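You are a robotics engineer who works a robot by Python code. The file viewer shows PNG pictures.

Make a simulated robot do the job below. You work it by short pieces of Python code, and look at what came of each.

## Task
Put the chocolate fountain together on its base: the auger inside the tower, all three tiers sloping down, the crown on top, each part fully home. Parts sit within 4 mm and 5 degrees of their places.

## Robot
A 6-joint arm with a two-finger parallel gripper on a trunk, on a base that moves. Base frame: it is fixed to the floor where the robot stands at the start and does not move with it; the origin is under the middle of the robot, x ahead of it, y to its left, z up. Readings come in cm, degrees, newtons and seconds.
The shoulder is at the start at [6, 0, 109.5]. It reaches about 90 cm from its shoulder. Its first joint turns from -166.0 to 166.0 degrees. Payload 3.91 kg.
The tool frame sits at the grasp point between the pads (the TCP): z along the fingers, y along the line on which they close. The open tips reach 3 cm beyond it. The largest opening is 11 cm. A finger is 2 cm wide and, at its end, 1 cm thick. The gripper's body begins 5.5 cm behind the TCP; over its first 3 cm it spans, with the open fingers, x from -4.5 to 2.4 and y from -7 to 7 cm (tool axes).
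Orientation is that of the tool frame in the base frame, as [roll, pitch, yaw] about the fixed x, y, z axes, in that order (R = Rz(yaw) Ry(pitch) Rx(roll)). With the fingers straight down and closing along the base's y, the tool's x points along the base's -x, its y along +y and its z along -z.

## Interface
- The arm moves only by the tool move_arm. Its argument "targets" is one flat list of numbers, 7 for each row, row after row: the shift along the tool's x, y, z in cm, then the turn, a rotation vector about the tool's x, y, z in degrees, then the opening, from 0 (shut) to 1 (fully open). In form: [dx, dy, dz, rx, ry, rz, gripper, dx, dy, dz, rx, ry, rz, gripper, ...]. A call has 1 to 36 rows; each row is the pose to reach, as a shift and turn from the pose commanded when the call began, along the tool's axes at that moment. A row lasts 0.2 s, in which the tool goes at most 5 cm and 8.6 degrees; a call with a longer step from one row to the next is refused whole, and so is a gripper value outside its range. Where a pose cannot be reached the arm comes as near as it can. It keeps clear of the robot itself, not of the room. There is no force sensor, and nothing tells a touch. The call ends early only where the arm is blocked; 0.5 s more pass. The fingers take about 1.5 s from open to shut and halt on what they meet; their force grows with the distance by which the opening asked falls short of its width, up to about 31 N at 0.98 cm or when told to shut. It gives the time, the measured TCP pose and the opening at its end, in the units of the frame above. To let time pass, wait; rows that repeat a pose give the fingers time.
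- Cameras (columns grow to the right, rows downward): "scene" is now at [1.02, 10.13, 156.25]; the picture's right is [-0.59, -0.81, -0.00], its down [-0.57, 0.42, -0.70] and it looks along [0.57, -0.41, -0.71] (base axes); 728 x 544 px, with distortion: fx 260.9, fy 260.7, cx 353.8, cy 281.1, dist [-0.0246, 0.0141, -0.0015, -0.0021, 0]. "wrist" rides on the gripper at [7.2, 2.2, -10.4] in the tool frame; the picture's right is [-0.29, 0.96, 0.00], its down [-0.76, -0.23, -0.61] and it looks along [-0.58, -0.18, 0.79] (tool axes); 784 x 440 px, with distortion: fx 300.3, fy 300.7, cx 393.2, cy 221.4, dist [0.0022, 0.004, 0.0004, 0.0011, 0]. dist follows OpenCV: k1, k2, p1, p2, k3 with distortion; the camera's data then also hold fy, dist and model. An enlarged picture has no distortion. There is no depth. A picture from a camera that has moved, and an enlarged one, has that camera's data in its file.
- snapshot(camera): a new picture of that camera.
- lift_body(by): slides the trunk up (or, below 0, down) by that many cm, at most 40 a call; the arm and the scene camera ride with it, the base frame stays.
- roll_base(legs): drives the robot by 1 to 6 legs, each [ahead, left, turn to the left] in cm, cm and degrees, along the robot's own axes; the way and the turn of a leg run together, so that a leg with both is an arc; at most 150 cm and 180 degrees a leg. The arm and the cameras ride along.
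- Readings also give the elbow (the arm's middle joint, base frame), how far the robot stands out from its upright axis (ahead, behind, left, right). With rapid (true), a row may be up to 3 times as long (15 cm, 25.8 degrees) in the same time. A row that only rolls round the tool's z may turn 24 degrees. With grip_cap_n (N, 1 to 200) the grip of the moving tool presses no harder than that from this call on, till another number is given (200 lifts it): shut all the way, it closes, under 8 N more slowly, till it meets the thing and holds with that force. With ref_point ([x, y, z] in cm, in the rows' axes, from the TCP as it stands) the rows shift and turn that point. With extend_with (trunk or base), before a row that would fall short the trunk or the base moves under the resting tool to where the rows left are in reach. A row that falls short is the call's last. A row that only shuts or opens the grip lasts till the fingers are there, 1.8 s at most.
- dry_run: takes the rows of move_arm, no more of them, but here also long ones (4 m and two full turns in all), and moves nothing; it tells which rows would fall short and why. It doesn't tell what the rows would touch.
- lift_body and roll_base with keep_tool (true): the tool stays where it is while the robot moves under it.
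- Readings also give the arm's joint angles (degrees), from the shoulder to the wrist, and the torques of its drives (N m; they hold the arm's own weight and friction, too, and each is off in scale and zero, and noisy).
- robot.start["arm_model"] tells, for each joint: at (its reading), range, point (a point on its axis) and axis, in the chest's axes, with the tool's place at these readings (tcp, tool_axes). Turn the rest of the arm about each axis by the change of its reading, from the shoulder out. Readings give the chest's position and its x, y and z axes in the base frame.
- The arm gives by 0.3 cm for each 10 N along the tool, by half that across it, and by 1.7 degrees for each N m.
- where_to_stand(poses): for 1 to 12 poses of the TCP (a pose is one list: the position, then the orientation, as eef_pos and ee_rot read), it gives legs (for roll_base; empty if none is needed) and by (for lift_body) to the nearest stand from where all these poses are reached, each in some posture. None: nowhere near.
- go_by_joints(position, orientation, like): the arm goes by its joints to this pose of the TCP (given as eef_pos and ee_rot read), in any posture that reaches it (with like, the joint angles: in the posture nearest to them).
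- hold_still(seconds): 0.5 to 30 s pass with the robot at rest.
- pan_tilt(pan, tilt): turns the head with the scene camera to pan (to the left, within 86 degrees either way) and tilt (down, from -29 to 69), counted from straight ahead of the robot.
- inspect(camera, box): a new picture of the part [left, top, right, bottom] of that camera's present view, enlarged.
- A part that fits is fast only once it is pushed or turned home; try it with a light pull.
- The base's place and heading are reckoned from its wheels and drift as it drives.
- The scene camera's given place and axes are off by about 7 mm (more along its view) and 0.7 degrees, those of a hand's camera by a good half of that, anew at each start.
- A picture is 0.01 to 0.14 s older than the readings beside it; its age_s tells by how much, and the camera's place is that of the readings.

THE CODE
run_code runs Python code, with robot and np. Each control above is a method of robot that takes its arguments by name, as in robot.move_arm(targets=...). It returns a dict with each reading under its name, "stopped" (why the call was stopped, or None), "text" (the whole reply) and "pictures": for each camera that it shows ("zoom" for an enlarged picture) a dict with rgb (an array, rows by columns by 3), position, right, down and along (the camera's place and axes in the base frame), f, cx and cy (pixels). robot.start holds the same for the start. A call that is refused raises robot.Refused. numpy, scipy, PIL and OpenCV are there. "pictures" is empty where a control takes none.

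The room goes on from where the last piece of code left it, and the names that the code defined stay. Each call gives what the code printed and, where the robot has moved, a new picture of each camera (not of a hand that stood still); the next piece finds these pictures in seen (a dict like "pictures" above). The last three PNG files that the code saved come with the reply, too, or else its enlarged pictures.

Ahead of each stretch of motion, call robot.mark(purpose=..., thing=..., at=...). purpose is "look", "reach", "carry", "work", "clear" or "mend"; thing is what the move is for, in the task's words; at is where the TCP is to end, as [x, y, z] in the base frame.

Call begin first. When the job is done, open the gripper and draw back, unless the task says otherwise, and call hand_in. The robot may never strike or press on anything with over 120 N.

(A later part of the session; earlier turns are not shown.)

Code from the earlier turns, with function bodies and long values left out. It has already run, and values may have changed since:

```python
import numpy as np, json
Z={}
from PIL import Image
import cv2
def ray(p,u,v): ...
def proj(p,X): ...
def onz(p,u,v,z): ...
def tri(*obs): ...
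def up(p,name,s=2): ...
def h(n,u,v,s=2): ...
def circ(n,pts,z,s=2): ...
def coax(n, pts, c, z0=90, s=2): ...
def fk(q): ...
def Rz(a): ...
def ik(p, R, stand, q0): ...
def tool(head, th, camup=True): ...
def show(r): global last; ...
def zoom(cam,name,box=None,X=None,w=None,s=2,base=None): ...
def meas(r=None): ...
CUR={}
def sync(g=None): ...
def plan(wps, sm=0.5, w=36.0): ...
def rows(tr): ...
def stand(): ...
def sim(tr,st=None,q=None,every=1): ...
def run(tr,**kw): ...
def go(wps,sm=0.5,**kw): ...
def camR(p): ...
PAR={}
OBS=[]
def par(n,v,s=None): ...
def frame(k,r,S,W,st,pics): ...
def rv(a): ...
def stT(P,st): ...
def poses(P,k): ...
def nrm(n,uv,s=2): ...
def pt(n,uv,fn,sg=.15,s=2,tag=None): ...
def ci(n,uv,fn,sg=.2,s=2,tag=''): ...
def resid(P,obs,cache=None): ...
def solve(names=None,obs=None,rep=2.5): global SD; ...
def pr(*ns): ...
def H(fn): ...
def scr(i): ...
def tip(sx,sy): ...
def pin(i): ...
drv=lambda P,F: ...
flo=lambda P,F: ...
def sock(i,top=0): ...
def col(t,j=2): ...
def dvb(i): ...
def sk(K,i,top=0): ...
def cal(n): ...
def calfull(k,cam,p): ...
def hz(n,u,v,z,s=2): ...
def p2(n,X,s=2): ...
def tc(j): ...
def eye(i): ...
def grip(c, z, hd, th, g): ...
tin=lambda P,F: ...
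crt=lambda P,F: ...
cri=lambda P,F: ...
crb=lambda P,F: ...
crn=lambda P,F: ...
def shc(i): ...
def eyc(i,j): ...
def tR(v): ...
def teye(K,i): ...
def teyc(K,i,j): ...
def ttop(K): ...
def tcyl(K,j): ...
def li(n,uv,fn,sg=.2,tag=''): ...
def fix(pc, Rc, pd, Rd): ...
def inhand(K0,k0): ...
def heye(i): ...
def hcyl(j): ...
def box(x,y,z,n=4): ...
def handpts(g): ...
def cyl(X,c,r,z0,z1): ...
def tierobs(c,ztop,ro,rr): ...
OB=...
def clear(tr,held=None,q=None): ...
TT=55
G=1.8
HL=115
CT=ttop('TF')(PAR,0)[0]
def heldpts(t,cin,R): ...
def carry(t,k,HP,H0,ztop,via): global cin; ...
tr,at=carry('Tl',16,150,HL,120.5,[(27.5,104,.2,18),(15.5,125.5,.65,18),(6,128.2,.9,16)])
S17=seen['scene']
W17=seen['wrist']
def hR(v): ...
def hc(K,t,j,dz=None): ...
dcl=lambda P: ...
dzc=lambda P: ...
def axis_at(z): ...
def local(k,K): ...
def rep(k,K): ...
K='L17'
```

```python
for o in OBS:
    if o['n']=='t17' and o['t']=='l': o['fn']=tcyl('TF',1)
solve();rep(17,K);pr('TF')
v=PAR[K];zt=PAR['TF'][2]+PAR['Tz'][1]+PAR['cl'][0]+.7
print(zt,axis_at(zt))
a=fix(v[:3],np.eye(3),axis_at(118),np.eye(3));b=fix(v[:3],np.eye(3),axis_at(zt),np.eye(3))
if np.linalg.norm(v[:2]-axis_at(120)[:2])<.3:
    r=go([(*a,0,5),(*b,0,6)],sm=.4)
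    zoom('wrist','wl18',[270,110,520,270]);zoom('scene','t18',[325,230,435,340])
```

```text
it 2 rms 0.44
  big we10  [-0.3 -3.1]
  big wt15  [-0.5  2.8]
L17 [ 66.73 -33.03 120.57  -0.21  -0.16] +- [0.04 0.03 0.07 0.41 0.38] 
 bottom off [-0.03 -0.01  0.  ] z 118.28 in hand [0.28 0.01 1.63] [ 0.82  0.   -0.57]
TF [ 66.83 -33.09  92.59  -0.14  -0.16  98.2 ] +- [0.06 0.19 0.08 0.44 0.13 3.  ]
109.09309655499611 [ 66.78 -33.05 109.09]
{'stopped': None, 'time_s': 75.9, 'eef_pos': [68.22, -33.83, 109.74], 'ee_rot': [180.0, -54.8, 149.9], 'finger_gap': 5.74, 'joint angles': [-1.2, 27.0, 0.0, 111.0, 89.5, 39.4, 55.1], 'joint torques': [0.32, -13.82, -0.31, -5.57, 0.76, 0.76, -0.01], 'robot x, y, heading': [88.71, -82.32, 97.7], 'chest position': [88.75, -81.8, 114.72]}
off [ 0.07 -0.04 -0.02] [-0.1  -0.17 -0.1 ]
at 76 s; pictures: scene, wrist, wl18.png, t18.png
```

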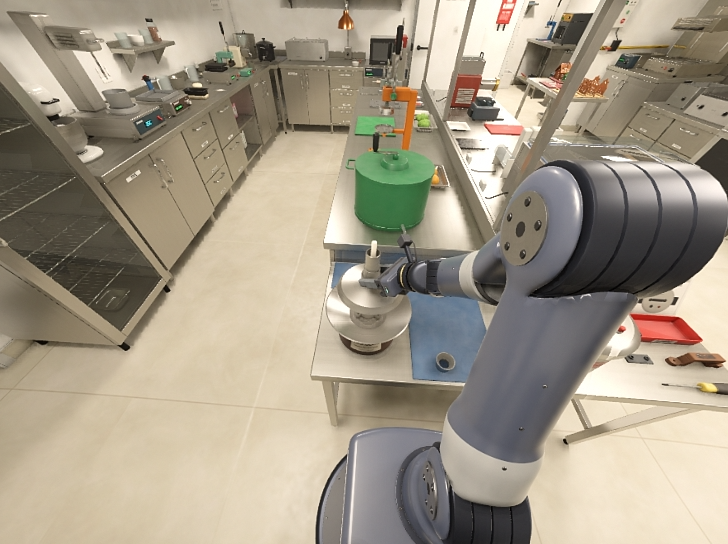

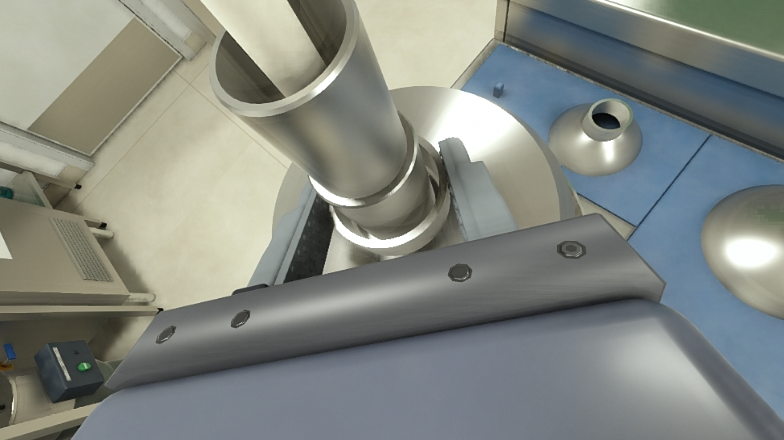

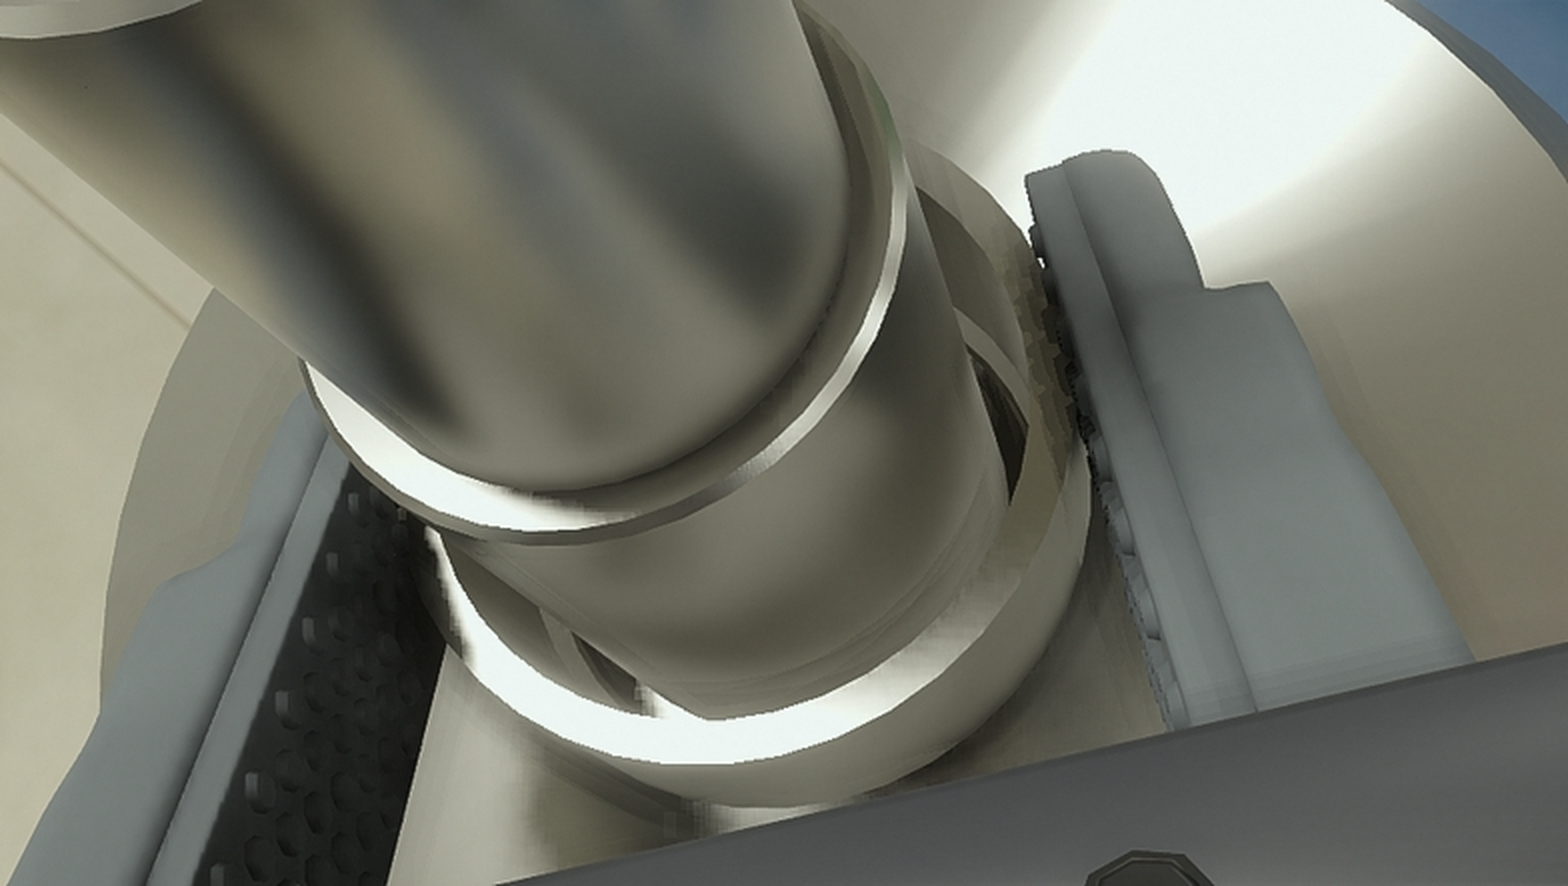

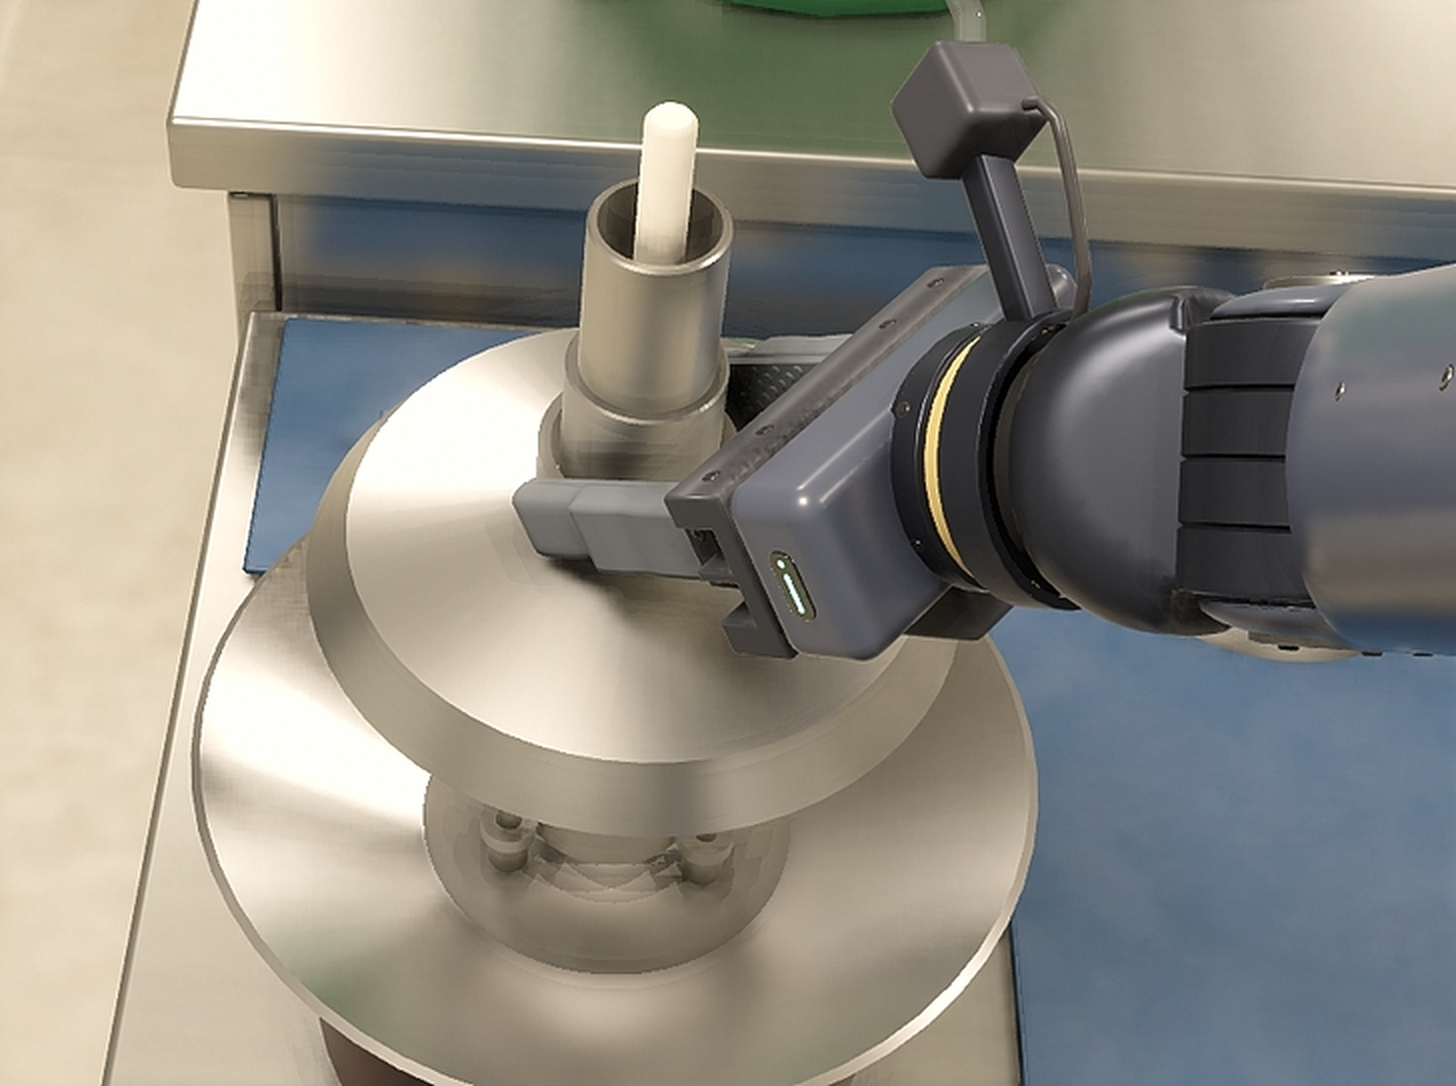

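```python
S18=seen['scene'];W18=seen['wrist'];frame(18,last,S18,W18,2,['wl18','t18'])
def held(K0,k0):
    def f(P,F):
        Tp,TR=poses(P,k0)['tool'];D=F['tool'][1]@TR.T;return F['tool'][0]+D@(P[K0][:3]-Tp),D@hR(P[K0])[:,2]
    return f
def hcc(hf,t,j,dz=None):
    def f(P,F):
        c,n=hf(P,F);return c-n*(0 if dz is None else dz(P)),P[t][j],n
    return f
def rep2(hf,k):
    c,n=hf(PAR,poses(PAR,k));b=c-n*PAR['cl'][0];print('top',c,'n',n,'bottom off',b-axis_at(b[2]),'z',b[2].round(2));return c,n,b
hf=held('L17',17)
li('wl18',[(2,113),(213,287),(795,5),(830,105)],tcyl('TF',3),.4);li('wl18',[(480,560),(620,662),(922,205),(995,450)],tcyl('TF',2),.4)
ci('t18',[(307,570),(630,836),(420,766),(850,776)],hcc(hf,'Tl',4,dzc),.25)
ci('t18',[(596,221),(724,226),(660,265)],ttop('TF'),.25);ci('t18',[(422,820),(620,973)],flo,.3)
solve();c,n,b=rep2(hf,18);pr('TF','Tr','Tl')
```

```text
it 2 rms 0.45
  big we10  [-0.3 -3.2]
  big wt15  [-0.6  2.7]
top [ 66.89 -33.03 109.02] n [-0.  0.  1.] bottom off [ 0.11 -0.01  0.  ] z 106.74
TF [ 66.81 -33.02  92.57   0.01  -0.1   98.2 ] +- [0.05 0.07 0.08 0.15 0.12 3.  ]
Tr [2.89 2.54 2.17 1.84] +- [0.01 0.02 0.01 0.01]
Tl [ 94.75 -23.92   2.96   2.6    9.48] +- [0.03 0.04 0.01 0.01 0.02]
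at 76 s; pictures: none, as the robot has not moved
```

```python
p0=CUR['p'].copy();zseat=PAR['TF'][2]+PAR['Tz'][0]+PAR['cl'][0]
r=go([(p0+[-.15,0,-.45],None,0,1.5),(p0+[-.15,0,-1.7],None,0,2)],sm=.3)
if abs(meas()[0][2]-CUR['p'][2])<.2:
    robot.mark(purpose='work',thing='large tier',at=[float(x) for x in (p0+[-.15,0,zseat-c[2]]).round(1)])
    r=go([(p0+[-.12,0,zseat-c[2]+.8],None,0,4),(p0+[-.12,0,zseat-c[2]-.3],None,0,2)],sm=.3)
print(meas()[0]-p0,zseat-c[2])
zoom('wrist','wl19',[270,110,520,270]);zoom('scene','t19',[325,230,435,340])
```

```text
{'stopped': None, 'time_s': 77.6, 'eef_pos': [68.08, -33.72, 108.07], 'ee_rot': [180.0, -54.8, 149.9], 'finger_gap': 5.74, 'joint angles': [-1.4, 29.5, 0.0, 111.5, 93.3, 39.4, 50.4], 'joint torques': [-0.6, -14.1, -0.35, -5.39, 0.71, 0.75, 0.02], 'robot x, y, heading': [88.71, -82.32, 97.7], 'chest position': [88.75, -81.8, 114.72]}
off [0.08 0.07 0.01] [-0.1  -0.17 -0.1 ]
{'stopped': None, 'time_s': 79.8, 'eef_pos': [68.05, -33.79, 103.16], 'ee_rot': [179.9, -55.1, 149.9], 'finger_gap': 5.74, 'joint angles': [-1.2, 37.5, 0.0, 112.2, 104.1, 41.0, 36.4], 'joint torques': [-1.36, -9.25, -0.36, -1.39, -0.28, -0.49, 0.0], 'robot x, y, heading': [88.7, -82.32, 97.7], 'chest position': [88.77, -81.85, 114.75]}
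off [0.02 0.   0.37] [ 0.1   0.06 -0.18]
[-0.1  0.  -6.6] -6.66998347356558
at 80 s; pictures: scene, wrist, wl19.png, t19.png
```

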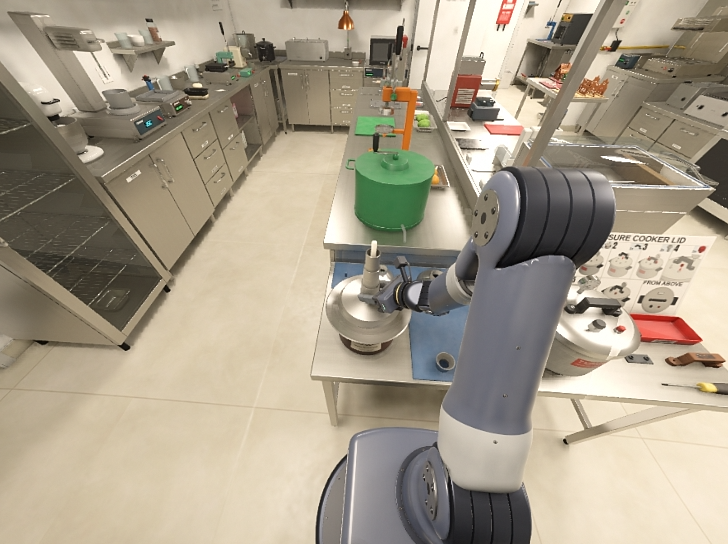

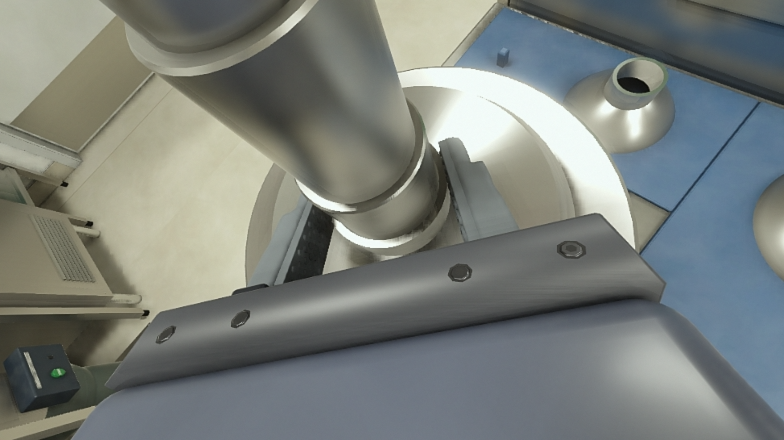

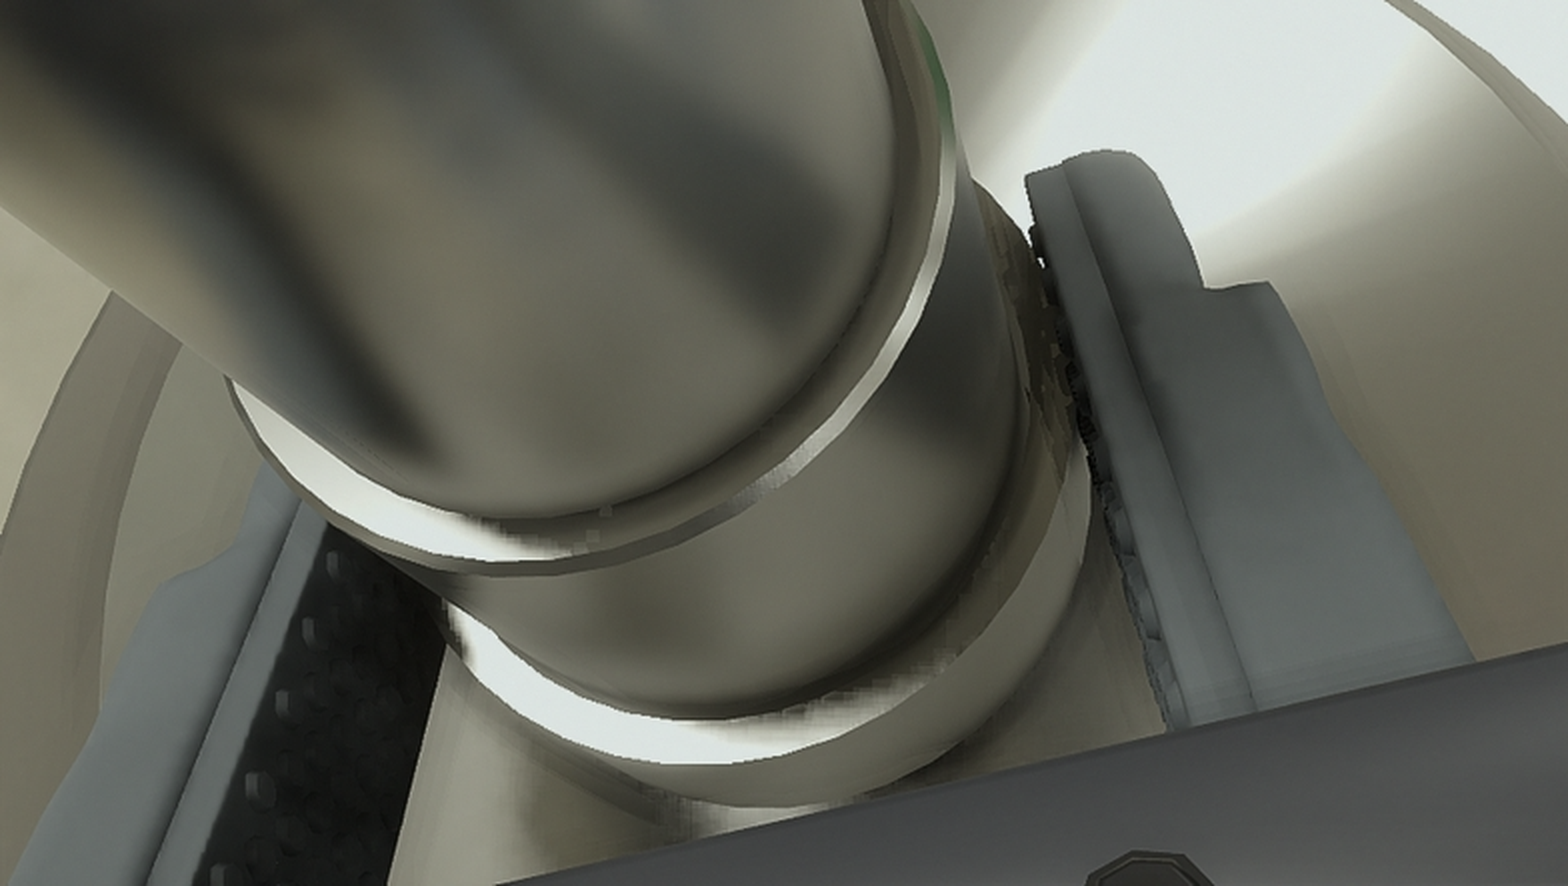

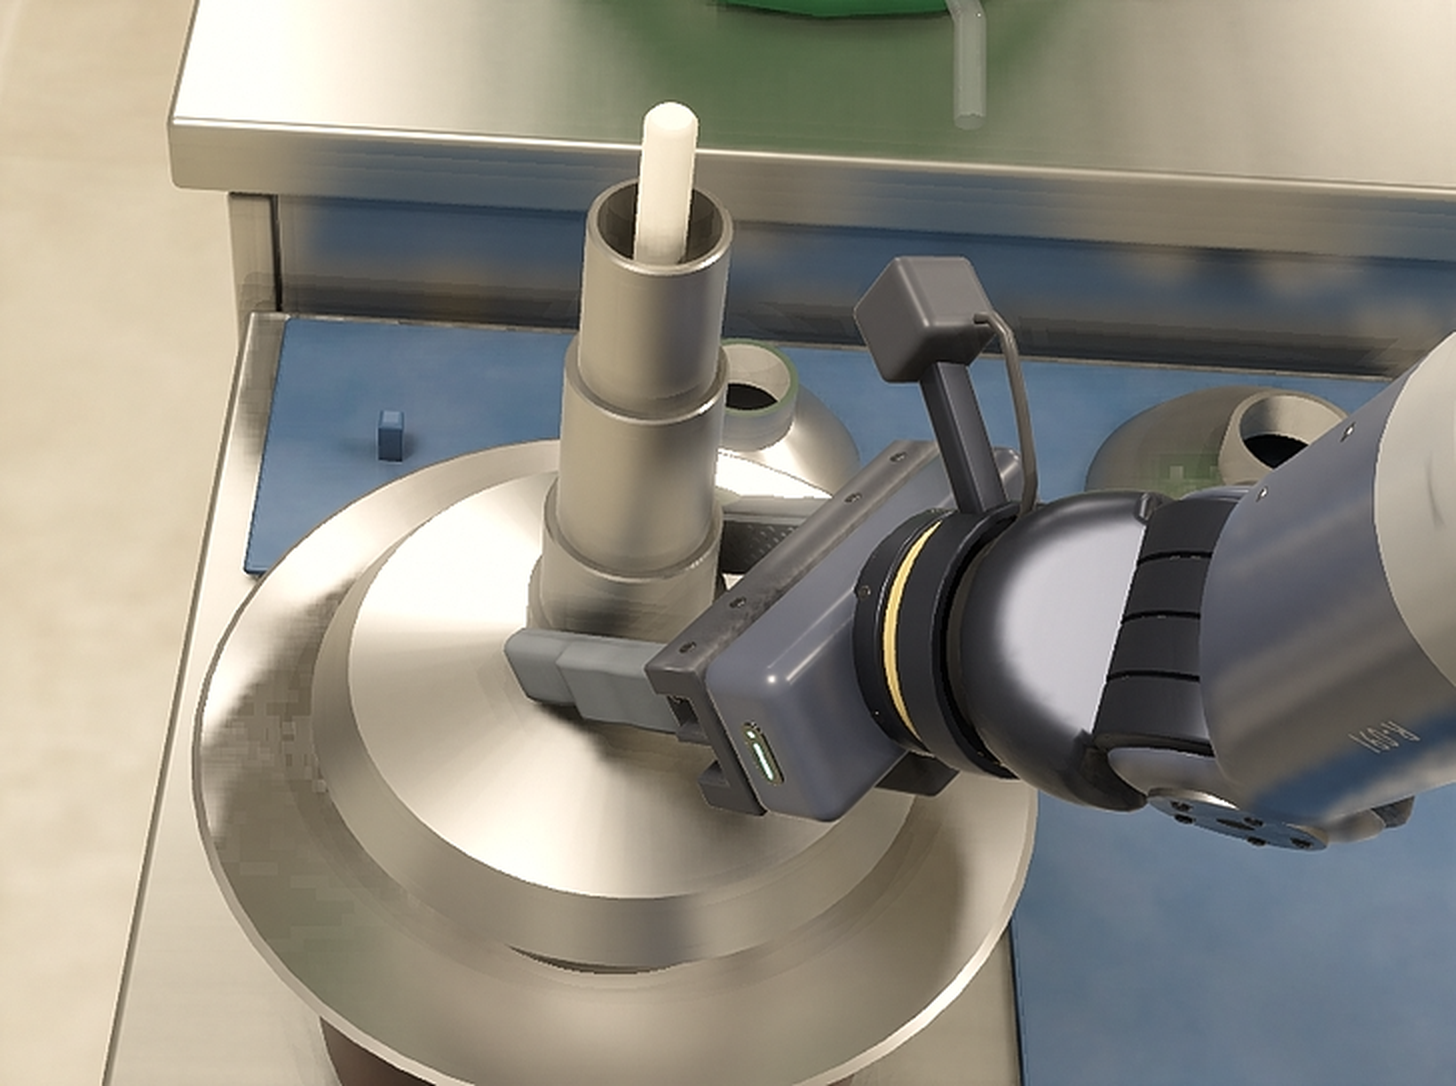

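```python
OB['L']=tierobs(CT[:2],102.4,2.96,9.5)
robot.mark(purpose='clear',thing='large tier',at=[75,-38,107])
r=go([(CUR['p']+[0,0,.45],None,8.2,2)],sm=.2)
sync(8.2)
ZC=PAR['zm'][0]+PAR['zc'][0]
HM=122
pM,RM=grip(PAR['Tm'],ZC-.3,HM,TT,G)
p0=CUR['p'].copy();R0=CUR['R'].copy()
tr=plan([(p0-R0[:,2]*6.5,None,8.2,11),(np.array([81,-32,107.]),tool(143,TT),7.8,18),(pM+[-1,-5,13],tool(HM+4,TT),7.8,20),(pM+[0,0,4.5],RM,7.8,13),(pM,RM,7.8,7)])
clear(tr)
```

```text
{'stopped': None, 'time_s': 82.2, 'eef_pos': [67.95, -33.64, 103.14], 'ee_rot': [180.0, -55.1, 150.4], 'finger_gap': 8.22, 'joint angles': [-1.2, 37.6, 0.0, 112.0, 103.3, 41.1, 36.9], 'joint torques': [-0.15, -14.22, -0.52, -3.82, 0.37, 0.74, 0.03], 'robot x, y, heading': [88.71, -82.32, 97.7], 'chest position': [88.76, -81.8, 114.72]}
off [-0.08  0.15 -0.1 ] [0.05 0.09 0.4 ]
22 rows, max dq 7 end q [20. 80. 55. 91. 35. 59.] {('fing', 'tower'): (1.44, 0), ('fing', 'L'): (0.66, 0), ('body', 'tower'): (2.5, 0), ('cam', 'tower'): (1.74, 0), ('fing', 'Tm'): (0.55, 21), ('fing', 'table'): (3.29, 21)}
at 82 s; pictures: scene, wrist
```

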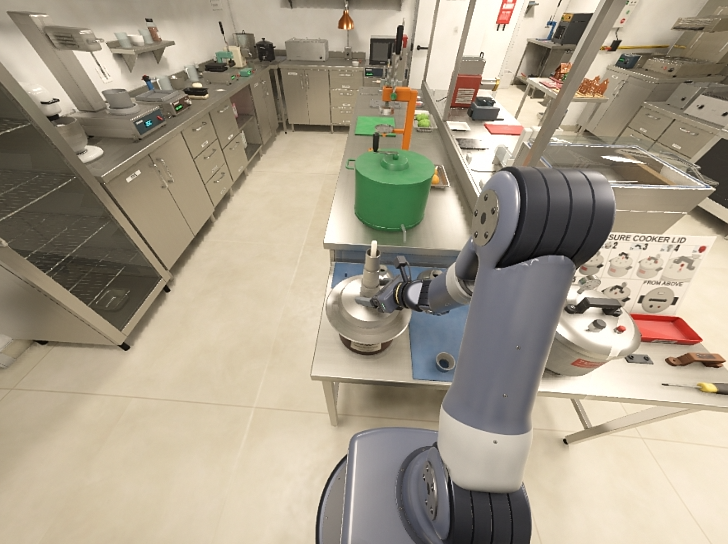

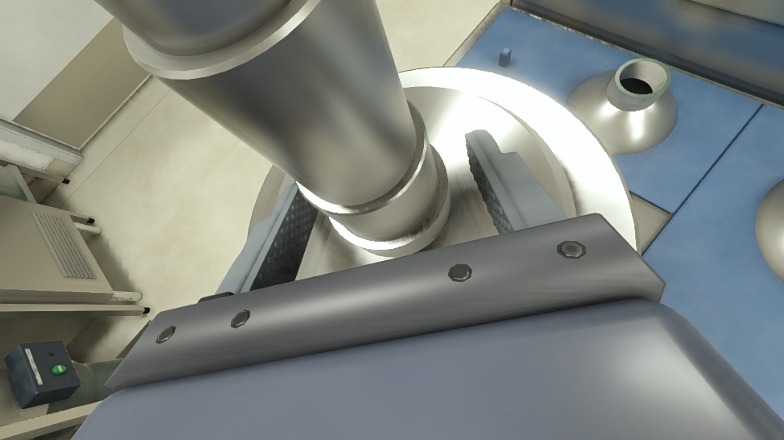

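```python
CUR['p']=CUR['p']-np.array([-.08,.15,-.1]);CUR['R']=rv([-.05,-.09,-.4])@CUR['R']
robot.mark(purpose='reach',thing='middle tier',at=[float(x) for x in pM.round(1)])
r=run(tr)
zoom('wrist','wl20',[270,110,520,270]);zoom('scene','t20',[325,230,435,340])
```

```text
{'stopped': None, 'time_s': 87.5, 'eef_pos': [91.03, -5.97, 86.37], 'ee_rot': [-179.8, -55.0, 121.9], 'finger_gap': 7.82, 'joint angles': [19.8, 79.8, 0.0, 55.4, 91.4, 34.8, 59.3], 'joint torques': [-0.08, -24.95, -0.04, -5.43, 0.56, 0.39, 0.02], 'robot x, y, heading': [88.71, -82.32, 97.7], 'chest position': [88.71, -81.7, 114.75]}
off [-0.03  0.07 -0.01] [-0.06  0.1   0.06]
at 88 s; pictures: scene, wrist, wl20.png, t20.png
```

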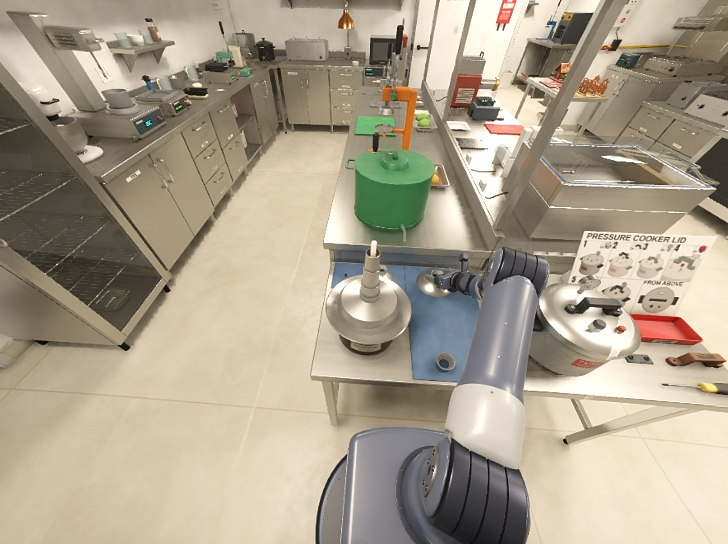

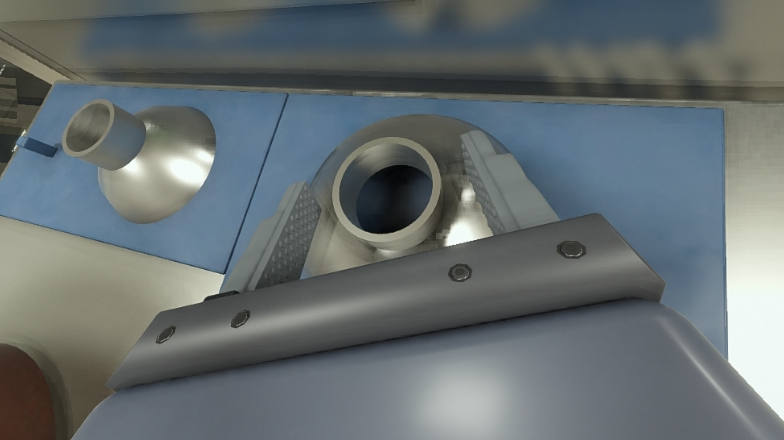

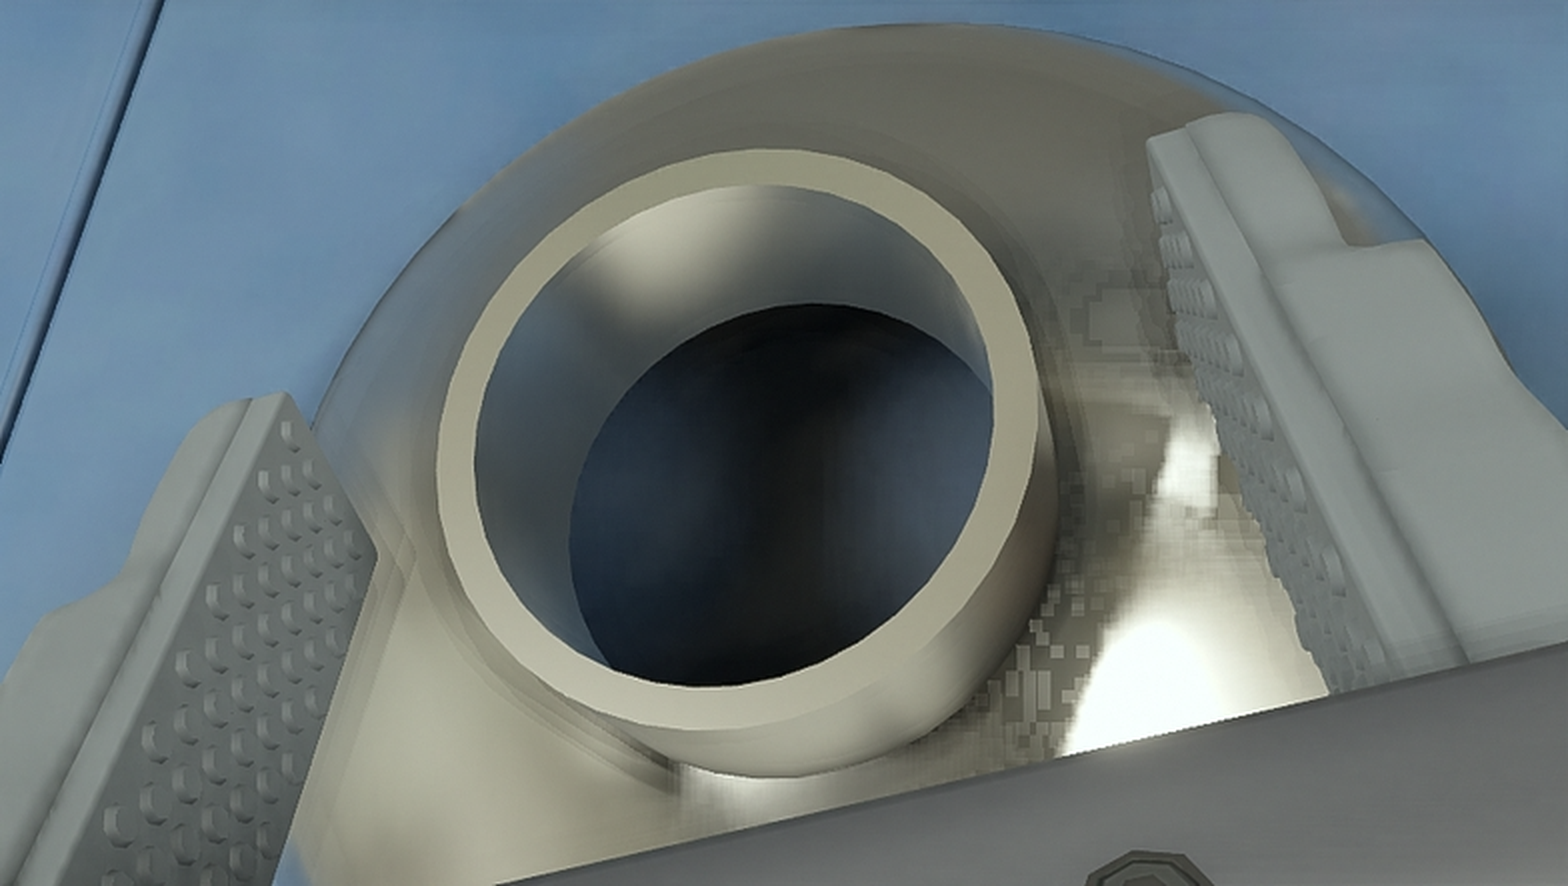

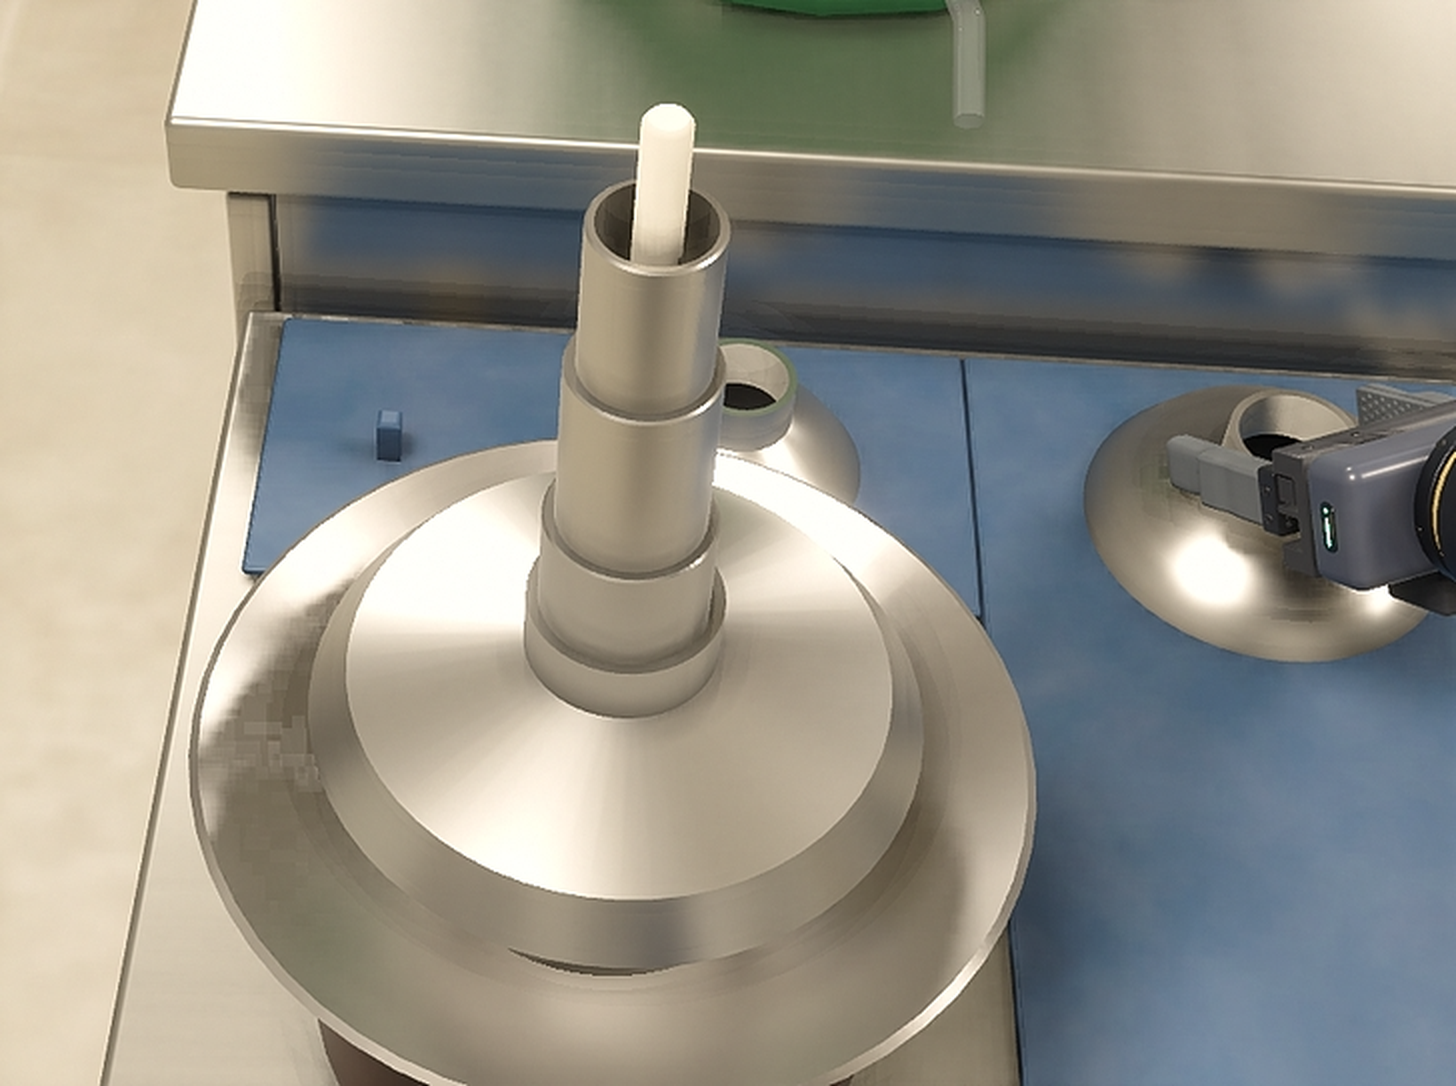

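```python
S20=seen['scene'];W20=seen['wrist'];frame(20,last,S20,W20,2,['wl20','t20'])
ci('wl20',[(474,455),(760,185),(994,415),(708,687)],col('Tm',3),.4);ci('wl20',[(436,465),(1039,412),(700,730),(768,149)],col('Tm',2),.5)
ci('wl20',[(568,535),(815,303),(650,369)],lambda P,F:(np.array([P['Tm'][0],P['Tm'][1],P['zm'][0]+P['zc'][0]-P['cl'][0]]),P['Tm'][3]),.4)
ci('t20',[(593,224),(721,228),(657,267)],ttop('TF'),.25);ci('t20',[(1083,495),(1305,661)],col('Tm',4),.3)
solve();pr('Tm','TF','cl');CT=ttop('TF')(PAR,0)[0]
Tp,TR=poses(PAR,20)['tool'];c=col('Tm')(PAR,0)[0];e=TR.T@(c-Tp);print(e,'lowest tip',(Tp+TR@[-1,2.6,3])[2]-c[2])
if abs(e[1])<.25:
    r=run([(CUR['p'],CUR['R'],0.)])
    OB.pop('Tm')
    zt=PAR['TF'][2]+PAR['Tz'][2]+PAR['cl'][0]+.7
    tr,at=carry('Tm',20,150,HM,120.5,[(33,101,.15,18),(14,125.5,.7,18),(5.5,128,.9,16)])
    Tp,TR=poses(PAR,20)['tool'];c0=col('Tm')(PAR,0)[0];A=CT[:2];u=(c0[:2]-A)/np.linalg.norm(c0[:2]-A)
    W=[(CUR['p']+[0,0,3],None,0,7)]+[(*at(A+u*d,z,HM+(150-HM)*f),0,v) for d,z,f,v in [(33,101,.15,18),(14,125.5,.7,18),(5.5,128,.9,16)]]+[(*at(A,127.4,150),0,10),(*at(A,120.5,150),0,7),(*at(axis_at(zt),zt,150),0,5)]
    tr=plan(W,sm=.6)
    clear([(p,R,r['finger_gap']) for p,R,g in tr],held=heldpts('Tm',cin,CUR['R']))
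```

```text
it 2 rms 0.45
  big we10  [-0.3 -3.2]
  big wt15  [-0.5  2.7]
Tm [90.29 -4.76  2.62  2.25  7.47] +- [0.04 0.04 0.01 0.01 0.02]
TF [ 66.81 -33.02  92.57   0.01  -0.1   98.2 ] +- [0.05 0.07 0.07 0.15 0.12 3.  ]
cl [2.29] +- [0.02]
[0.21 0.04 1.59] lowest tip -1.804546153076089
{'stopped': None, 'time_s': 88.7, 'eef_pos': [90.99, -5.95, 86.54], 'ee_rot': [-179.8, -55.0, 121.8], 'finger_gap': 5.1, 'joint angles': [19.8, 79.7, 0.0, 55.3, 91.2, 34.8, 59.6], 'joint torques': [0.25, -22.73, -0.43, -4.73, 0.34, 0.16, -0.07], 'robot x, y, heading': [88.71, -82.32, 97.7], 'chest position': [88.71, -81.72, 114.75]}
off [-0.07  0.09  0.16] [-0.06  0.1  -0.04]
34 rows, max dq 5 end q [ -1.  19. 108.  77.  41.  72.] {('fing', 'table'): (3.54, 0), ('held', 'table'): (0.14, 0), ('held', 'counter'): (3.34, 0), ('held', 'tower'): (0.72, 28), ('fing', 'tower'): (0.71, 31), ('body', 'tower'): (3.72, 33)}
at 89 s; pictures: scene, wrist
```

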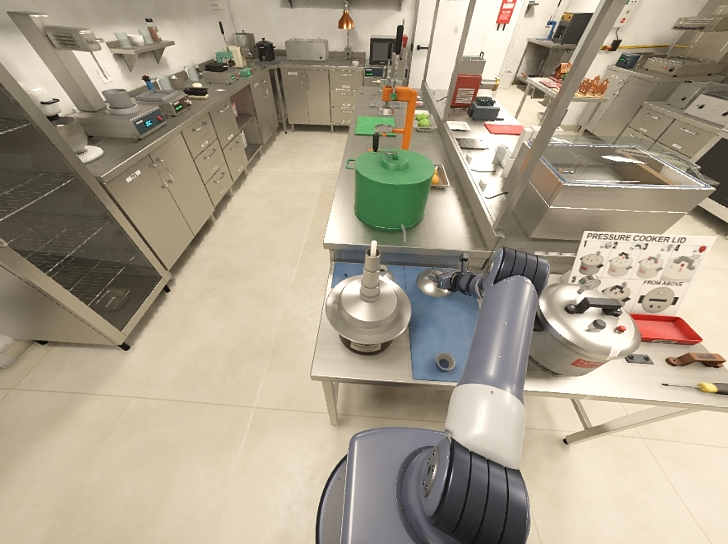

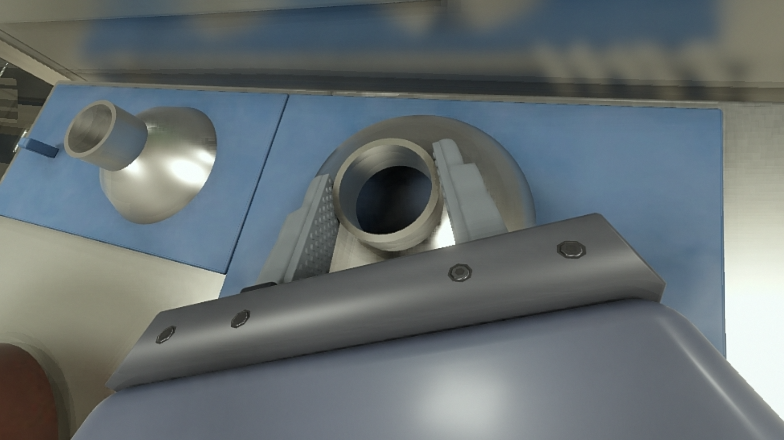

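```python
S21=seen['scene'];W21=seen['wrist'];zoom('wrist','wl21',[270,110,520,270]);frame(21,last,S21,W21,2,['wl21'])
from scipy.ndimage import map_coordinates,gaussian_filter
def circpts(c,r,n,N=90):
    a=np.cross(n,[1,0,0]);a/=np.linalg.norm(a);b=np.cross(n,a);t=np.linspace(0,2*np.pi,N,endpoint=False)
    return c+r*(np.outer(np.cos(t),a)+np.outer(np.sin(t),b))
def overlay(n,fns,name=None):
    im=np.array(Image.fromarray(Z[n]['rgb']).resize((Z[n]['rgb'].shape[1]*2,Z[n]['rgb'].shape[0]*2),Image.LANCZOS)).copy();F=poses(PAR,Z[n]['fr'])
    for f in fns:
        g=f(PAR,F);X=circpts(g[0],g[1],g[2] if len(g)>2 else np.array([0,0,1.]),72)
        for u,v in p2(n,X): cv2.circle(im,(int(round(u)),int(round(v))),2,(255,0,0),-1)
    Image.fromarray(im).save((name or n+'_o')+'.png')
overlay('wl21',[col('Tm',3),col('Tm',2)])
```

```text
at 89 s; pictures: wl21.png, wl21_o.png
```

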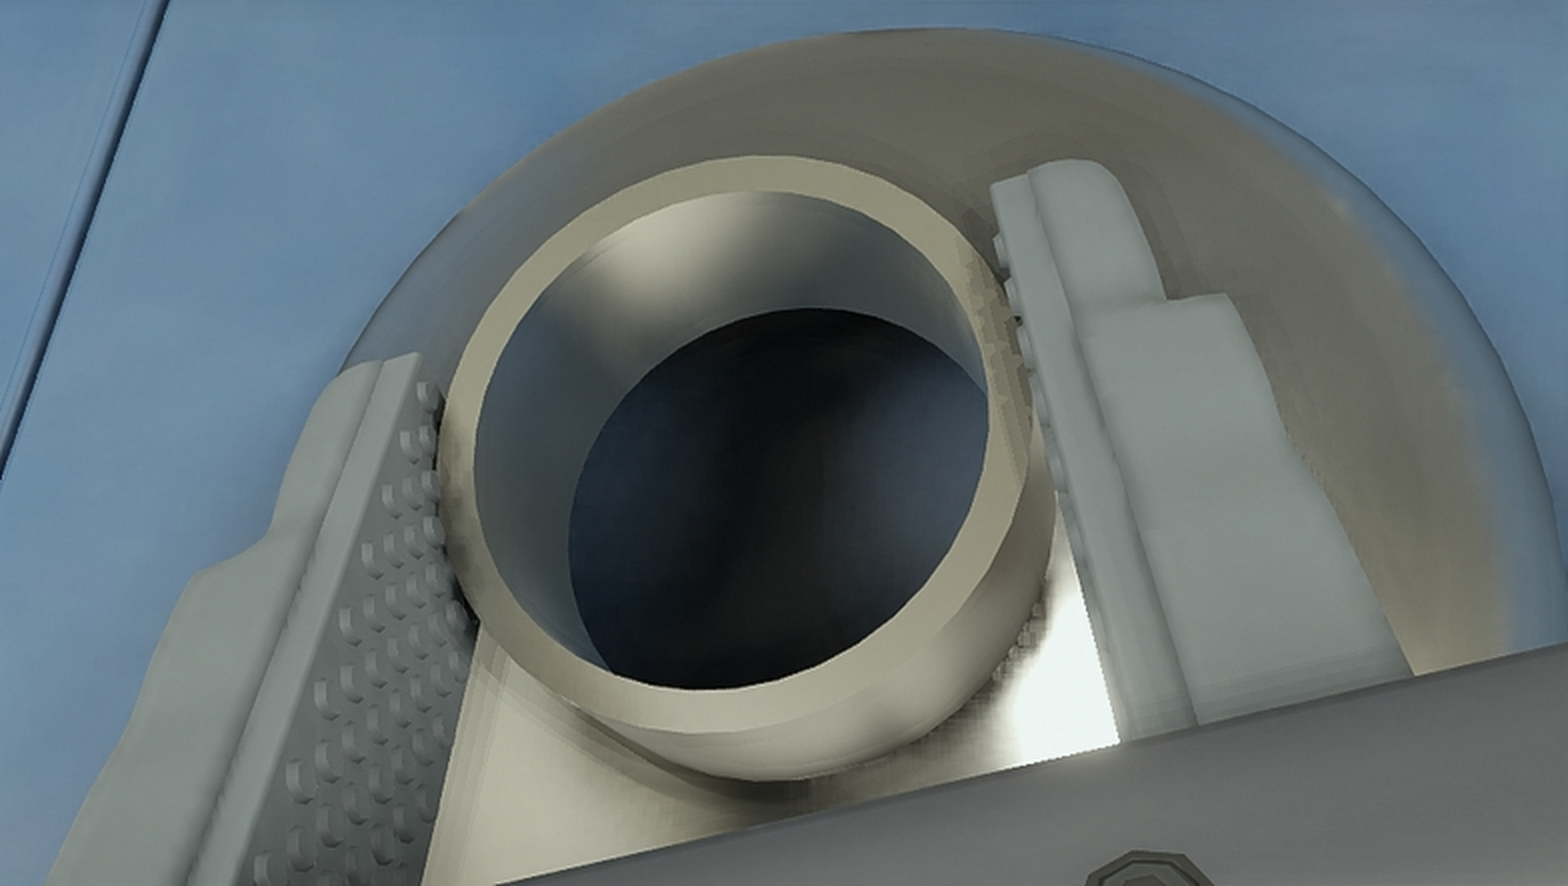

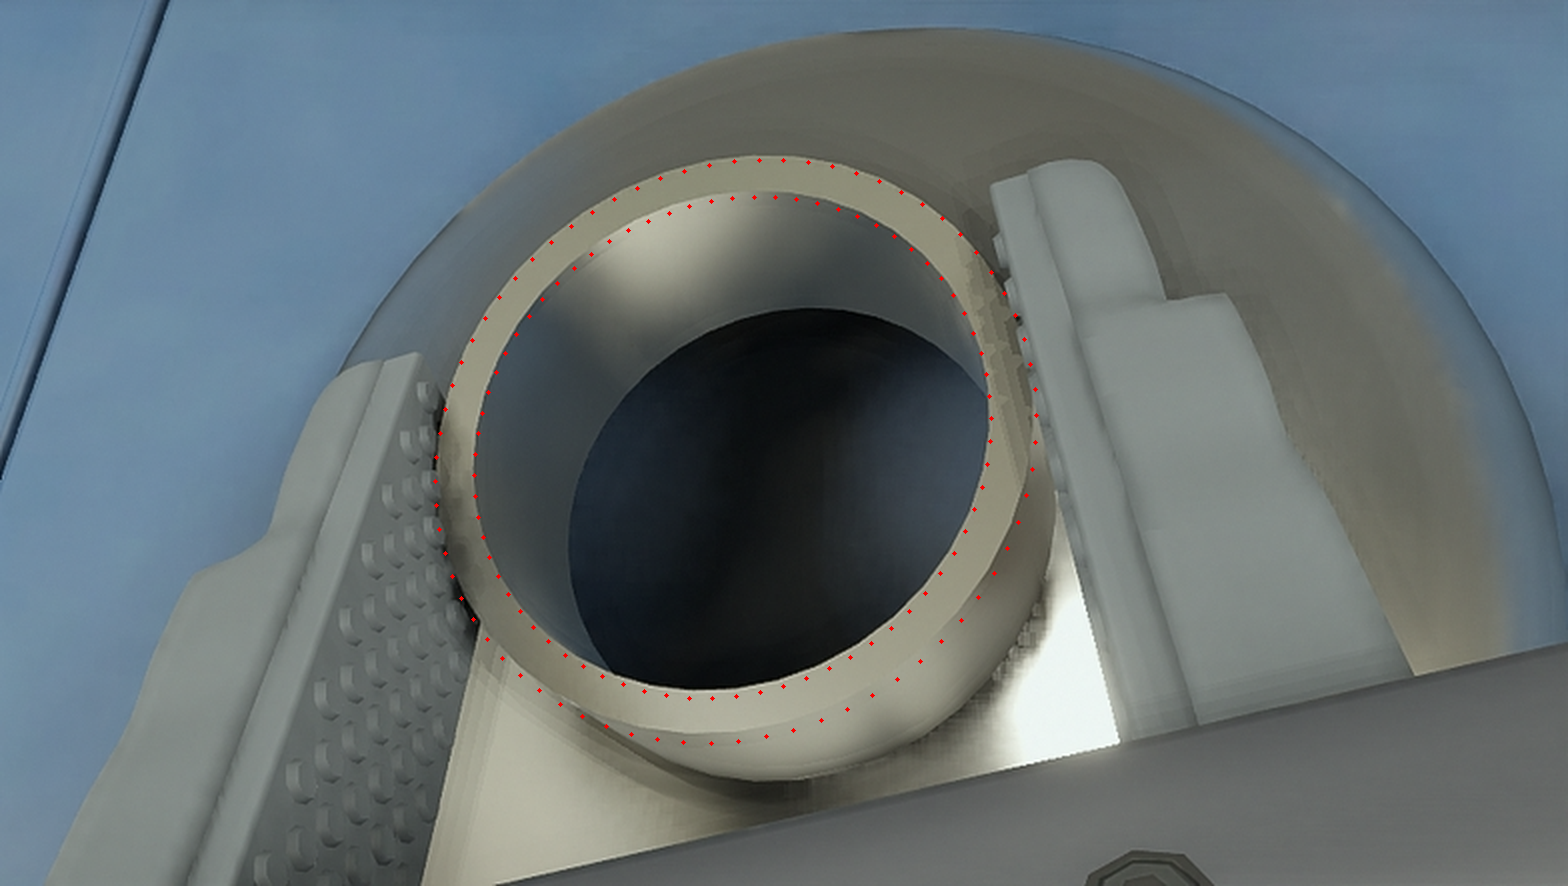

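```python
K='M21';par(K,[*col('Tm')(PAR,0)[0],0,0],[.3,.3,.05,.1,.1])
ci('wl21',[(474,460),(760,191),(988,415),(706,690)],hc(K,'Tm',3),.4);ci('wl21',[(700,733),(768,155)],hc(K,'Tm',2),.5);ci('wl21',[(568,540),(815,307),(650,374)],hc(K,'Tm',3,dcl),.4)
local(21,K);Tp,TR=poses(PAR,21)['tool'];cin=TR.T@(PAR[K][:3]-Tp);print(cin)
W=[(CUR['p']+[0,0,3],None,0,7)]+[(*at(A+u*d,z,HM+(150-HM)*f),0,v) for d,z,f,v in [(33,101,.15,18),(14,125.5,.7,18),(5.5,128,.9,16)]]+[(*at(A,127.4,150),0,10),(*at(A,120.5,150),0,7),(*at(axis_at(zt),zt,150),0,5)]
tr=plan(W,sm=.6)
robot.mark(purpose='carry',thing='middle tier',at=[float(x) for x in at(CT,108.4,150)[0].round(1)])
r=run(tr)
zoom('wrist','wl22',[270,110,520,270]);zoom('scene','t22',[325,220,435,330])
```

```text
it 1 rms 0.28
[ 0.14 -0.    1.66]
{'stopped': None, 'time_s': 95.7, 'eef_pos': [67.99, -33.67, 115.91], 'ee_rot': [-179.7, -55.1, 149.9], 'finger_gap': 5.1, 'joint angles': [-1.3, 19.0, 0.0, 107.6, 76.5, 41.1, 72.4], 'joint torques': [0.27, -12.49, -0.76, -7.05, 0.66, 0.24, 0.02], 'robot x, y, heading': [88.71, -82.32, 97.7], 'chest position': [88.91, -81.84, 114.7]}
off [-0.03  0.07  0.  ] [-0.1   0.17  0.15]
at 96 s; pictures: scene, wrist, wl22.png, t22.png
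```

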